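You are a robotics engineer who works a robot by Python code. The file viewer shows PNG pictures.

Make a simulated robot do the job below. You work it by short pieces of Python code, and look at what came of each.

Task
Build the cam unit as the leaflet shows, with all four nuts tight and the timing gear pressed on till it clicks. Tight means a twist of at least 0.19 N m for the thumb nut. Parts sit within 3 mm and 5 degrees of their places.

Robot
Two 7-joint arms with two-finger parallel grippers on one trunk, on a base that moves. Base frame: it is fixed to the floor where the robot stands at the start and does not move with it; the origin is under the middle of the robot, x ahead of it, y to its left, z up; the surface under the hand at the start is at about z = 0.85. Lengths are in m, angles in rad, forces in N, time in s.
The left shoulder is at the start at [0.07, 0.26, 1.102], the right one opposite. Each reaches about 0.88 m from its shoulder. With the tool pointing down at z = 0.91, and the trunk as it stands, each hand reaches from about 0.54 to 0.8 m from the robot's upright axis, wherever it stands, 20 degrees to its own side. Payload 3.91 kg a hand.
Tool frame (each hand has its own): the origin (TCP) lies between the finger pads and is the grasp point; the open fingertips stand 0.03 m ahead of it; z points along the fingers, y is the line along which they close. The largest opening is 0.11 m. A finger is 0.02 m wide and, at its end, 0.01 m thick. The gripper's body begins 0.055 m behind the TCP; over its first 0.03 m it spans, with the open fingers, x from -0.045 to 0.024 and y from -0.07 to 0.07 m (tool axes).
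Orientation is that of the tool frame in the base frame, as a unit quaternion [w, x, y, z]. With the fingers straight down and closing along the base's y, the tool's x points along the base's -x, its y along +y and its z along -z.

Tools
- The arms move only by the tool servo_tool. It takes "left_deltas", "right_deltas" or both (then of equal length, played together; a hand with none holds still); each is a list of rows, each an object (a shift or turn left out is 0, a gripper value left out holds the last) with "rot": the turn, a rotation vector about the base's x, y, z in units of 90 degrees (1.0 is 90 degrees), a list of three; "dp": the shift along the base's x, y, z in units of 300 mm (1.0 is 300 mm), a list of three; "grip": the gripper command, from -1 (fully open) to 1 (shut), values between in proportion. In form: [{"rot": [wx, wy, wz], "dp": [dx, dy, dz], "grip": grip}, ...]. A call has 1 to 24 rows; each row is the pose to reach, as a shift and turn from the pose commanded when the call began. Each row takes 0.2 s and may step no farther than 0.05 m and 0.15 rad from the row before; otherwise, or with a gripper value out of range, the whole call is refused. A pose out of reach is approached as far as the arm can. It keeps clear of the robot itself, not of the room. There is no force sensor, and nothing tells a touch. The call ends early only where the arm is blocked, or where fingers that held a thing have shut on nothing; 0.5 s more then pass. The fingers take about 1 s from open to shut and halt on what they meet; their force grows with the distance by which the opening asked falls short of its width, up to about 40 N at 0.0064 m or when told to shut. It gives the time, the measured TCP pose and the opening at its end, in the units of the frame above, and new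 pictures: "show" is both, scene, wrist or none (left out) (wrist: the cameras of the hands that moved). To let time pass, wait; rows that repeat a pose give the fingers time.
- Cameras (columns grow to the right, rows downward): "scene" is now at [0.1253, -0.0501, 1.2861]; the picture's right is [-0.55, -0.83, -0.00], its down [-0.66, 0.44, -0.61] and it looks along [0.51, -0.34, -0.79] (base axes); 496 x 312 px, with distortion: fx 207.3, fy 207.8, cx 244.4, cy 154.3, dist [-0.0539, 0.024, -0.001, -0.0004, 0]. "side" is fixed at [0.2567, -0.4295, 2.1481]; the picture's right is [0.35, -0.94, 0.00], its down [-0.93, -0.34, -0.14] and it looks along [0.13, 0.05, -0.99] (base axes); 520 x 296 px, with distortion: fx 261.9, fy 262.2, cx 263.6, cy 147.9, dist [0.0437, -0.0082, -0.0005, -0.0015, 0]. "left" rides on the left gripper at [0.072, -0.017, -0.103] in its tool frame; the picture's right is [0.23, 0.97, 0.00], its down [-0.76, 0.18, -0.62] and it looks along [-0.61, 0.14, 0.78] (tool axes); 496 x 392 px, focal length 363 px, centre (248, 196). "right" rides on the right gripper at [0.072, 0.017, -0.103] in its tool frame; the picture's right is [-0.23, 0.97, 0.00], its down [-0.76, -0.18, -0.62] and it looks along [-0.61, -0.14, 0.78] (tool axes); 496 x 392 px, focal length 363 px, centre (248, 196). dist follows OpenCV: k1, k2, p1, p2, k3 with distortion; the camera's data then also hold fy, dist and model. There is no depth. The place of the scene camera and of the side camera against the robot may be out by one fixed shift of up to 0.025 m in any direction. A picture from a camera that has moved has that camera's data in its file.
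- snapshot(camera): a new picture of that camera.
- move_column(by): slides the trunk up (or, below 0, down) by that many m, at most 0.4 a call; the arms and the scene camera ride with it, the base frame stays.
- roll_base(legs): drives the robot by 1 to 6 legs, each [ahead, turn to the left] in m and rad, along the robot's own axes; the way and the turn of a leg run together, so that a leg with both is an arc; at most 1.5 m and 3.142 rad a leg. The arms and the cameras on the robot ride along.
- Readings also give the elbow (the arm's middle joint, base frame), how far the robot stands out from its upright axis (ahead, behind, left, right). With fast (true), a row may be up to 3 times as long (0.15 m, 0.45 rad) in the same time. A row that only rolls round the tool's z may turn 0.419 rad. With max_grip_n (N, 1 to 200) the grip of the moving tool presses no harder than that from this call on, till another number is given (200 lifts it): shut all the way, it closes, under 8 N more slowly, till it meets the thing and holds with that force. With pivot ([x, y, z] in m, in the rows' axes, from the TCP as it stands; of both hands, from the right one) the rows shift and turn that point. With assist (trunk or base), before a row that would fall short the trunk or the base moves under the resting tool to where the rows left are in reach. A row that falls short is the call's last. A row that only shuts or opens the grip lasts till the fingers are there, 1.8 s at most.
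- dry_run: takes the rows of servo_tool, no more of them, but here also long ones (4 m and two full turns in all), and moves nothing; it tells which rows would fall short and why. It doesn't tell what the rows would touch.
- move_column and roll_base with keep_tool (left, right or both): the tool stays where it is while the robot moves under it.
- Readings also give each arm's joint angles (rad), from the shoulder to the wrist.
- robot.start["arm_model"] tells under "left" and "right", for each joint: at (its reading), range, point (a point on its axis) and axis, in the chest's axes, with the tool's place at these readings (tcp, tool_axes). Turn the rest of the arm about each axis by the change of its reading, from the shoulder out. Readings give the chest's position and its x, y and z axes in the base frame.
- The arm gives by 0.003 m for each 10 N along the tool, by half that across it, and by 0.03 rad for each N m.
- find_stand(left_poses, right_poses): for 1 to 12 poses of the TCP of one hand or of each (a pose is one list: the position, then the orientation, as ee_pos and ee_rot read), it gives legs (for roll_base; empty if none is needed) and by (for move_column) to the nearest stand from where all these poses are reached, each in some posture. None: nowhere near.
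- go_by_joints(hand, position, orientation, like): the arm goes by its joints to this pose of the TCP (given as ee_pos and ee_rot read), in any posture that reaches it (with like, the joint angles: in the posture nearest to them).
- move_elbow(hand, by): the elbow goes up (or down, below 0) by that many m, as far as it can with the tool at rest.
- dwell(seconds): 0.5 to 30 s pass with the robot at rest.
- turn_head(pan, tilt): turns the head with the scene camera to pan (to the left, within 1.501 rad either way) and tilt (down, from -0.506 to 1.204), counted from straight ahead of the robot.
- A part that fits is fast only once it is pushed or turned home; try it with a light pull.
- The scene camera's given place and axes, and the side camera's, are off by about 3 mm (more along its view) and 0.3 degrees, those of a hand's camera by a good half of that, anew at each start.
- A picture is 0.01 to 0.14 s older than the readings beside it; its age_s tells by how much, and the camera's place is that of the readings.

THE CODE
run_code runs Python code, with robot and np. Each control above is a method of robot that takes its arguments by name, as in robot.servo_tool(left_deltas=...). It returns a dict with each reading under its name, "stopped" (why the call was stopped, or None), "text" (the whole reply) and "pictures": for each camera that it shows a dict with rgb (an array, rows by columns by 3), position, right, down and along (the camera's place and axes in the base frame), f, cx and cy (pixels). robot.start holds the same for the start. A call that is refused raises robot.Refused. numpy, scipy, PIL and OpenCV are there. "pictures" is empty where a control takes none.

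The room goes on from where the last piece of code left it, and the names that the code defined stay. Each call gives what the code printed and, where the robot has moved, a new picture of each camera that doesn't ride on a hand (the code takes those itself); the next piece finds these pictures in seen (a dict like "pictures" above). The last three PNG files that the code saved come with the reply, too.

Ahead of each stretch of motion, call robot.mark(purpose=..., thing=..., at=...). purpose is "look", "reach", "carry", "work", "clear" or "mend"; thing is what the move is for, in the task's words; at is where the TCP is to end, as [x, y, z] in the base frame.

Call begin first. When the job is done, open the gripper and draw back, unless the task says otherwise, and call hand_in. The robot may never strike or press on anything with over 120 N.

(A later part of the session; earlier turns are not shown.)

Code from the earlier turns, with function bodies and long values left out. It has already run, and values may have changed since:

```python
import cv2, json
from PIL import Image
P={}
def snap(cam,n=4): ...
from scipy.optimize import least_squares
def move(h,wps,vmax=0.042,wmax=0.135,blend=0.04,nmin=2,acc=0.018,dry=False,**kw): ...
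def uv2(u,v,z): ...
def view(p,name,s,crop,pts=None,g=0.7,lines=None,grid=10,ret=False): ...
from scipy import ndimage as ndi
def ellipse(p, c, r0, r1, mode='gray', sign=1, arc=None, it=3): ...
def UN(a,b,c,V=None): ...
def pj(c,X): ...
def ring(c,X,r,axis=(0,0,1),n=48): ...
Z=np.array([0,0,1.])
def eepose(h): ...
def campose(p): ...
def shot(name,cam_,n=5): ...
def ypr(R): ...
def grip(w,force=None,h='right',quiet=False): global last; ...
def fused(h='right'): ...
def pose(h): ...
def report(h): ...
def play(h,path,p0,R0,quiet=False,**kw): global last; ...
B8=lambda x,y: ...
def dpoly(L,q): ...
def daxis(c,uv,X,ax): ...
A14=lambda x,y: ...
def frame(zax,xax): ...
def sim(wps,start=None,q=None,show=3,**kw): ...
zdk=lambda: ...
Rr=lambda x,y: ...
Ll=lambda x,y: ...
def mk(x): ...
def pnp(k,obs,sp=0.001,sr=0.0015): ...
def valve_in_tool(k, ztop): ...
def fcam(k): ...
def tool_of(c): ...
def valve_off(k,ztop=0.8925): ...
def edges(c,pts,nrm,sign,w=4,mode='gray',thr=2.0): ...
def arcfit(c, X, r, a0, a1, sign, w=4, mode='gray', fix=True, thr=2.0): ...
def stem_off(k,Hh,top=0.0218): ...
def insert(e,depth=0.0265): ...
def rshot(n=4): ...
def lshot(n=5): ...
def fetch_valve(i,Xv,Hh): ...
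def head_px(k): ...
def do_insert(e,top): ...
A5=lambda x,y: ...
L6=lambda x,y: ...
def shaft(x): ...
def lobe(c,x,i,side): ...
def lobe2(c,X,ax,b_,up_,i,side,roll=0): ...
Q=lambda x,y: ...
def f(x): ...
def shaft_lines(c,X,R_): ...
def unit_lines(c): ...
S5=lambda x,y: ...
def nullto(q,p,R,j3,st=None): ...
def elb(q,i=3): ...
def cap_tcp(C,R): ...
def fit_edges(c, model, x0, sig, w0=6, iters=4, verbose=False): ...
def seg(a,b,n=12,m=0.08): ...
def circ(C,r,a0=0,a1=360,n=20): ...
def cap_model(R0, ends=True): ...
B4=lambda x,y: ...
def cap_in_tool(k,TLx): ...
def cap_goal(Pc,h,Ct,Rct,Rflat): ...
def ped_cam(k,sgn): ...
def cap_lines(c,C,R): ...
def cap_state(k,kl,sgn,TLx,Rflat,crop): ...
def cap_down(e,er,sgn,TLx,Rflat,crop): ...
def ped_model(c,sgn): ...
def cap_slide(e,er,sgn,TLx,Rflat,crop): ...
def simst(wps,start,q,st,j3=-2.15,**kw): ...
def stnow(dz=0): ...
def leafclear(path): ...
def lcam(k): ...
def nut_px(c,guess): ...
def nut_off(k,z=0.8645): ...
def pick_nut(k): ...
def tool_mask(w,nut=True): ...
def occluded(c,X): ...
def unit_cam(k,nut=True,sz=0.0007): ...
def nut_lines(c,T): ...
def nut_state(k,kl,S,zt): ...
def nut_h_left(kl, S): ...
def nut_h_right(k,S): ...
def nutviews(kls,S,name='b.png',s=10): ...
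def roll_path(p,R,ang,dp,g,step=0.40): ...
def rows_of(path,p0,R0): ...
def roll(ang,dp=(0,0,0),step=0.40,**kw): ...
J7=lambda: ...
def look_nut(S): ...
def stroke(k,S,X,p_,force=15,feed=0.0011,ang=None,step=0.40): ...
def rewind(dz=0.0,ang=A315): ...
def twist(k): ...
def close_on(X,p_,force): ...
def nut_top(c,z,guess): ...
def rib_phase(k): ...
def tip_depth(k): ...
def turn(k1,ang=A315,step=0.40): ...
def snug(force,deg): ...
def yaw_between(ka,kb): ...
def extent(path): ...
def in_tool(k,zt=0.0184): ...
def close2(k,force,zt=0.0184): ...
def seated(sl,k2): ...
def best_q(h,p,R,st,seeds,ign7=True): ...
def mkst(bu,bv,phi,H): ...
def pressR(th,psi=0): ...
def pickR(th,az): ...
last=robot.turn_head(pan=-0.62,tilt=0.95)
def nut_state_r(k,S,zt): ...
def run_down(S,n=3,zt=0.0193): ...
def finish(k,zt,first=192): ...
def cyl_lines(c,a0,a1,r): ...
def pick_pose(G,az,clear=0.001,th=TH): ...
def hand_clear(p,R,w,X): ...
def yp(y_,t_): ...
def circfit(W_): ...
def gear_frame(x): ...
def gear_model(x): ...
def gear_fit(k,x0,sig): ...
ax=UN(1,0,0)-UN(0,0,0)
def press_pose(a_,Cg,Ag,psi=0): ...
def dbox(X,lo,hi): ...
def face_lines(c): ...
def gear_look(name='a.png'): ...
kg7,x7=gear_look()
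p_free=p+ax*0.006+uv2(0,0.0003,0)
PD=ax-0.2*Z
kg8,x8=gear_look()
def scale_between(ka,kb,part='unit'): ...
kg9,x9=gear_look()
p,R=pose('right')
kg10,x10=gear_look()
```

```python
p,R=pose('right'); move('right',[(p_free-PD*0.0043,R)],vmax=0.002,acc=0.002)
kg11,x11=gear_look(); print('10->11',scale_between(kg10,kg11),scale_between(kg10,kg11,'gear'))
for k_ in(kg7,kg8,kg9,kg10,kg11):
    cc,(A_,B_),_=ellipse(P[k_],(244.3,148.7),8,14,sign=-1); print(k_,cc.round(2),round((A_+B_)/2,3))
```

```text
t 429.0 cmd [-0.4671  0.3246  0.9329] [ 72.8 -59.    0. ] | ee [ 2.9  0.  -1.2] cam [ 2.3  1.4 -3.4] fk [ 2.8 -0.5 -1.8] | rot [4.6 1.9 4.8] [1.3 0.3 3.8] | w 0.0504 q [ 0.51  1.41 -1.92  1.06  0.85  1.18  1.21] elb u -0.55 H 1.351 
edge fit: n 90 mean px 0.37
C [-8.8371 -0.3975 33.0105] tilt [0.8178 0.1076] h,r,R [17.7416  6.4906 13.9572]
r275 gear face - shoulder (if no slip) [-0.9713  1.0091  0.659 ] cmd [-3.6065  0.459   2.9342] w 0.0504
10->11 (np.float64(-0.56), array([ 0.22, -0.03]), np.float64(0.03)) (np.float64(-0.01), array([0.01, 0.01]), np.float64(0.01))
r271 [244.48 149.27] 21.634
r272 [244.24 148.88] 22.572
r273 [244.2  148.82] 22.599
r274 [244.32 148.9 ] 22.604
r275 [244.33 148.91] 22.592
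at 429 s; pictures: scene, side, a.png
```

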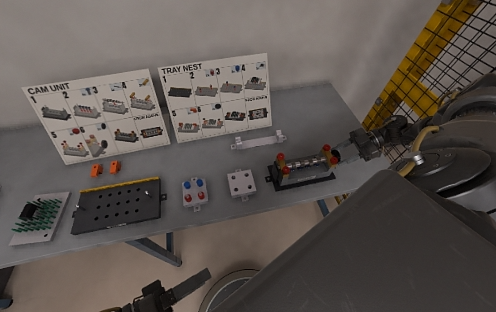

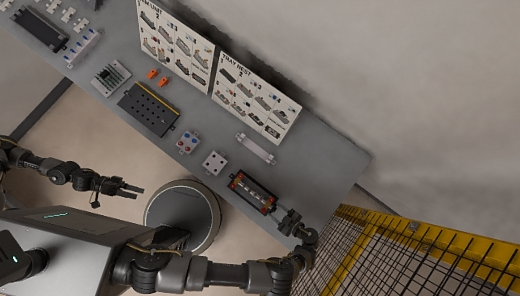

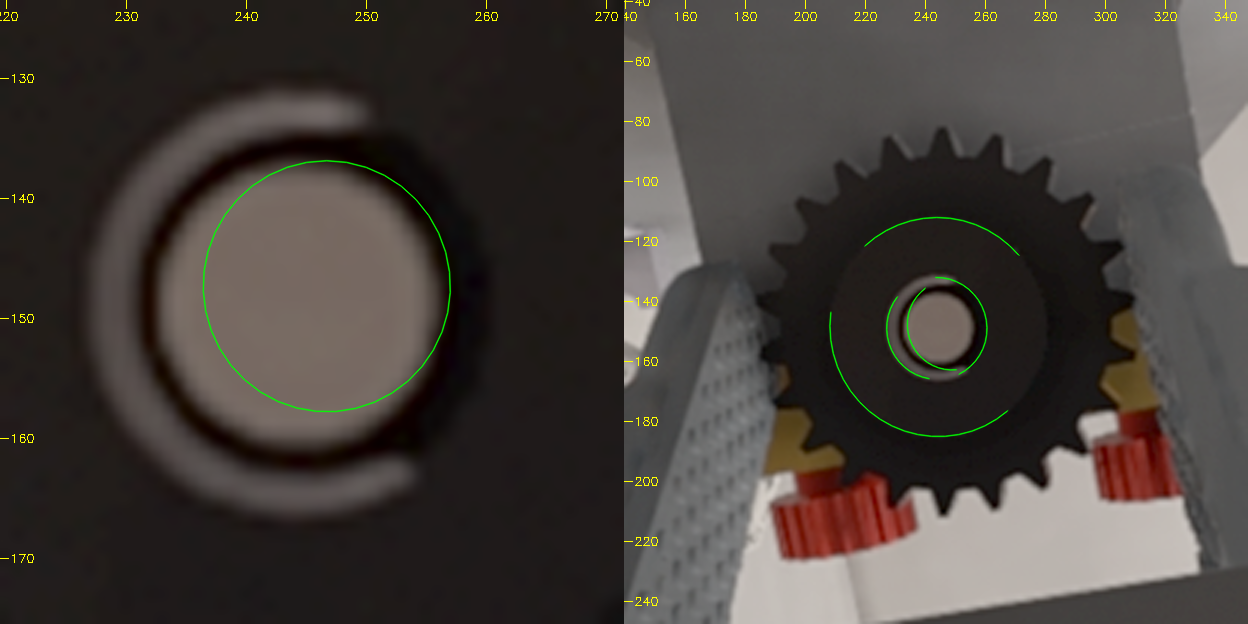

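```python
p,R=pose('right'); pn=p_free-ax*0.0005-Z*0.0004
move('right',[(pn,R)],vmax=0.003,acc=0.003)
kg12=rshot(8); print('9->12',scale_between(kg9,kg12))
end=uv2(-0.48,0.29,1.09); Rend=yp(72.8,-14)
wps=[(pn+Z*0.05-ax*0.015,yp(72.8,-54)),(end,Rend,0.085)]
simst(wps,(pn,R),np.array(last['right_joint angles']),stnow())
robot.mark(purpose='clear',thing='timing gear',at=end.tolist())
grip(0.075); kg13=rshot(8); print('12->13',scale_between(kg12,kg13),scale_between(kg12,kg13,'gear'))
cc,(A_,B_),_=ellipse(P[kg13],(244.3,148.7),8,14,sign=-1); print(cc,(A_+B_)/2)
d=move('right',wps,dry=True)
view(P[kg13],'a.png',3,(100,20,400,250),g=0.6,grid=20)
```

```text
t 429.6 cmd [-0.4633  0.3246  0.9317] [ 72.8 -59.    0. ] | ee [-0.4 -0.4 -1.5] cam [-2.1  0.1 -1.1] fk [-0.4 -0.  -0.2] | rot [2.1 1.  0.2] [0.6 0.5 2.4] | w 0.0504 q [ 0.54  1.41 -1.95  1.07  0.84  1.17  1.2 ] elb u -0.55 H 1.3511 
9->12 (np.float64(-0.81), array([ 0.24, -0.14]), np.float64(-0.05))
n 9 err 0.0001 marg [1.7  0.65 0.3  0.54 0.23 0.85 1.92] elb u min -0.6 q [ 1.15  1.92 -1.35  1.97 -1.24  0.28  0.49] elb [-0.6   0.06  1.4 ] J5 [-0.53  0.28  1.35] J6 [-0.53  0.29  1.27]
t 430.4 cmd [-0.4633  0.3246  0.9317] [ 72.8 -59.    0. ] | ee [ 1.2 -0.7 -2. ] cam [ 1.5 -0.2 -0.4] fk [ 1.  -0.9 -0.7] | rot [2.1 1.  0.2] [0.4 1.5 2.2] | w 0.0759 q [ 0.55  1.42 -1.96  1.08  0.84  1.17  1.19] elb u -0.55 H 1.351 
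12->13 (np.float64(1.31), array([-0.47,  0.31]), np.float64(-0.03)) (np.float64(1.78), array([-0.38,  0.15]), np.float64(-1.1))
[243.3149 149.6928] 22.86278533935547
9 rows; every row is in reach
at 430 s; pictures: scene, side, a.png
```

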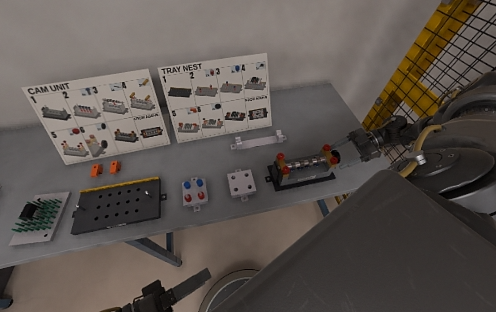

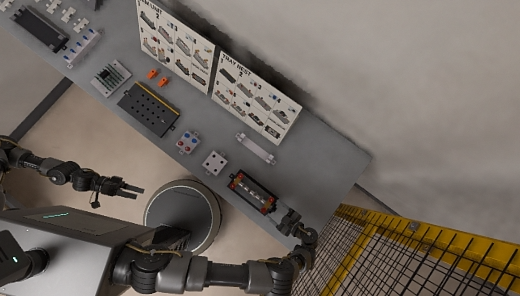

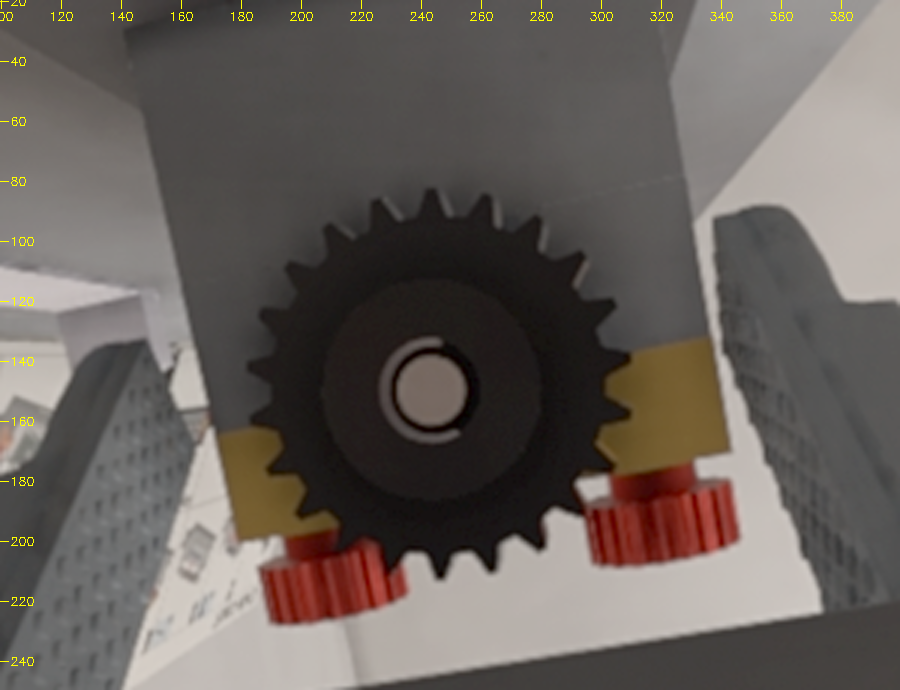

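```python
move('right',wps)
kf=rshot(8); c=fcam(kf)
ln=cyl_lines(c,-0.1108,-0.1108,0.0255)[:1]+cyl_lines(c,-0.1286,-0.1286,0.0139)[:1]
view(c,'a.png',4,(120,0,400,240),g=0.6,grid=20)
g=pj(c,UN(-0.12,0,0)).astype(int); view(c,'b.png',7,(g[0]-55,g[1]-45,g[0]+55,g[1]+55),lines=ln,g=0.45,grid=20)
P['s7']=snap('scene',8); view(P['s7'],'c.png',11,(262,132,362,198),grid=20)
```

```text
t 432.8 cmd [-0.48  0.29  1.09] [ 72.8 -14.    0. ] | ee [ 0.7 -0.9 -0.4] cam [0.  0.1 0.4] fk [ 1.5 -0.3  0.4] | rot [ 0.4  2.2 -2.9] [-1.4  0.4 -2.5] | w 0.0838 q [ 1.04  1.93 -1.3   1.97 -1.18  0.29  0.51] elb u -0.59 H 1.3523
at 433 s; pictures: scene, side, a.png, b.png, c.png
```

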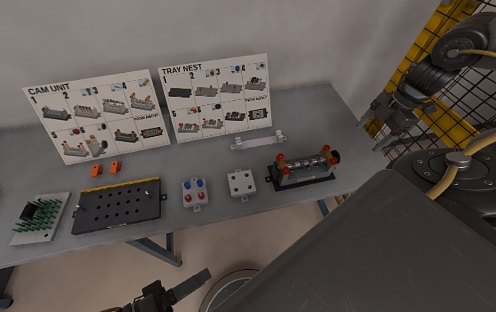

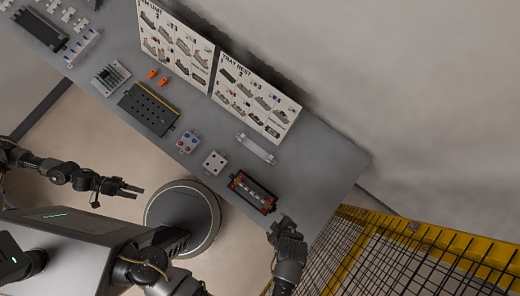

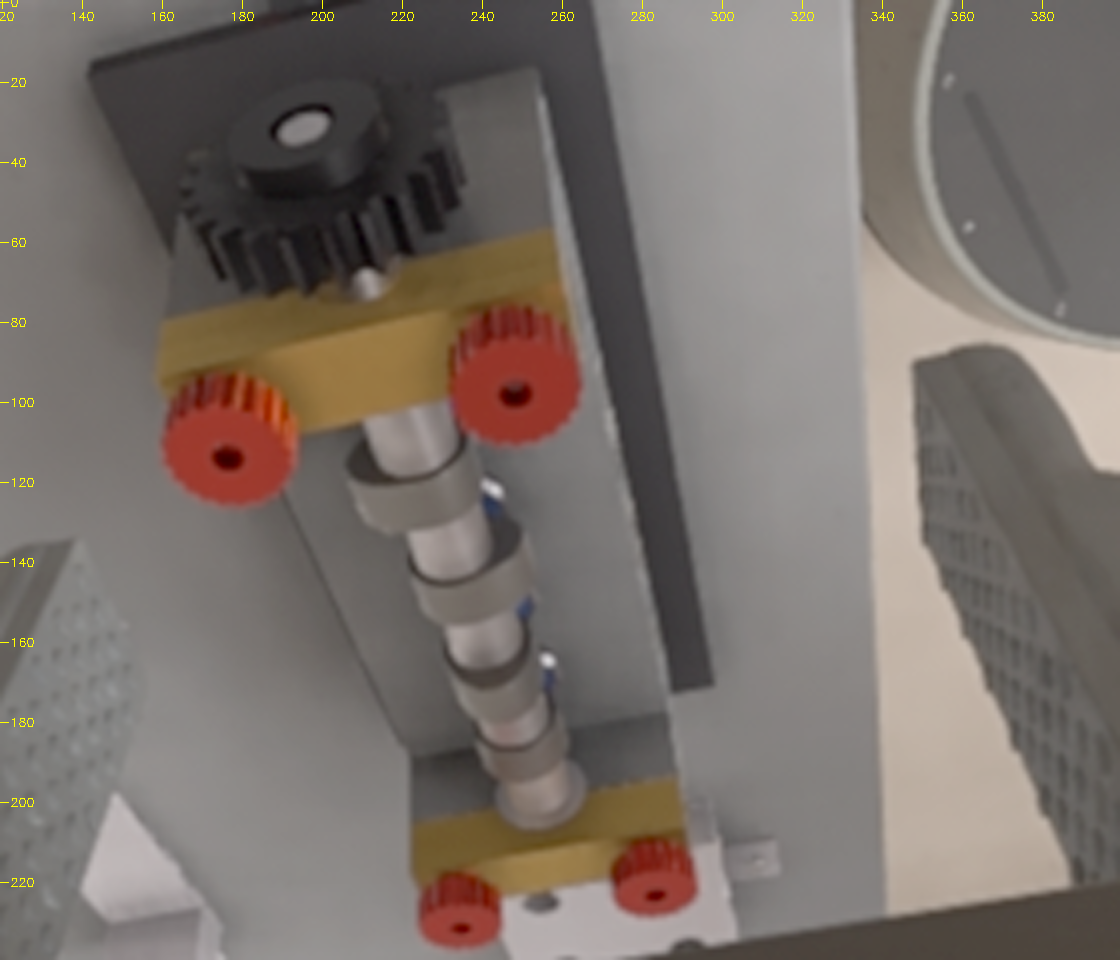

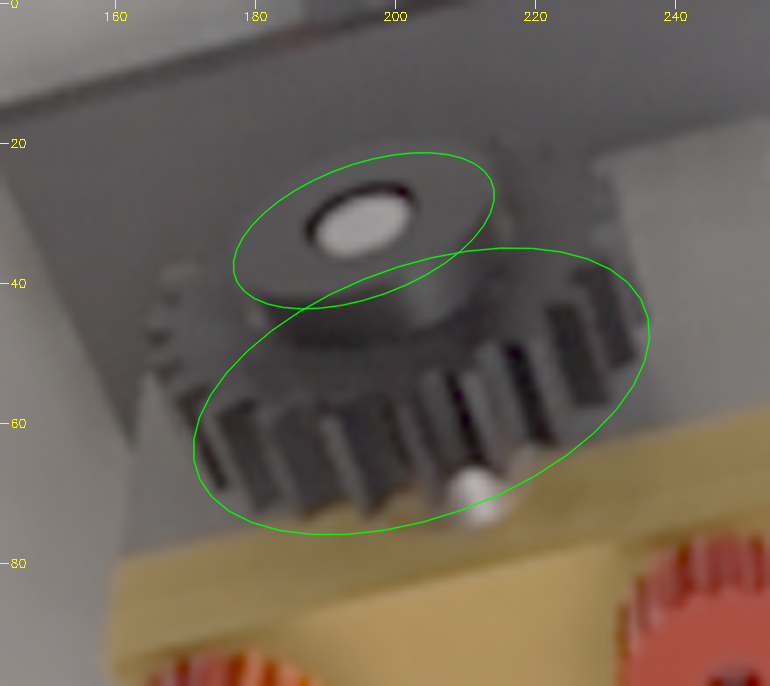

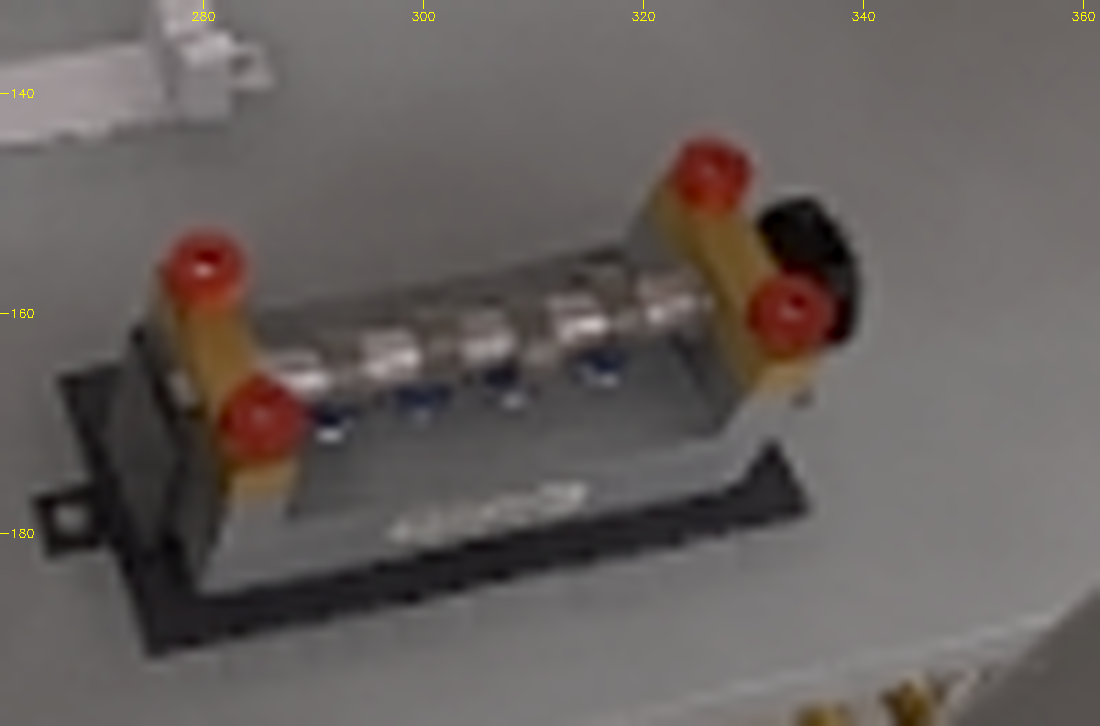

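```python
sd=snap('side',6)
Image.fromarray(np.vstack([view(P['side0'],'',2.6,(0,0,400,240),ret=True,grid=0),view(sd,'',2.6,(0,0,400,240),ret=True,grid=0)])).save('a.png')
print(last['right_width'],last['left_width'])
```

```text
0.0838 0.11
at 433 s; pictures: a.png
```

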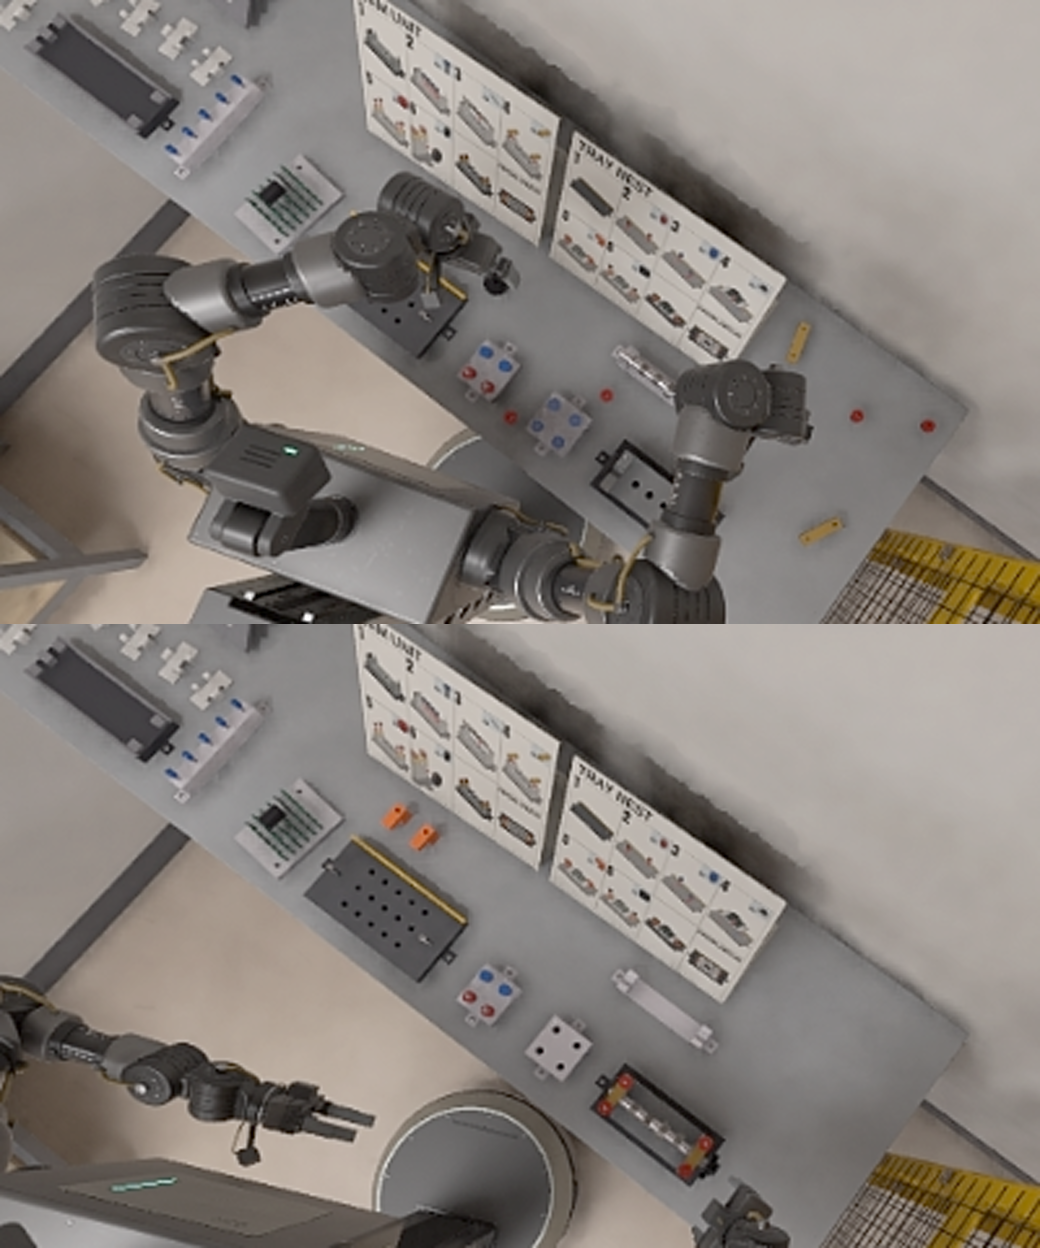

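Request:
hand_in()

```text
Handed in.
```

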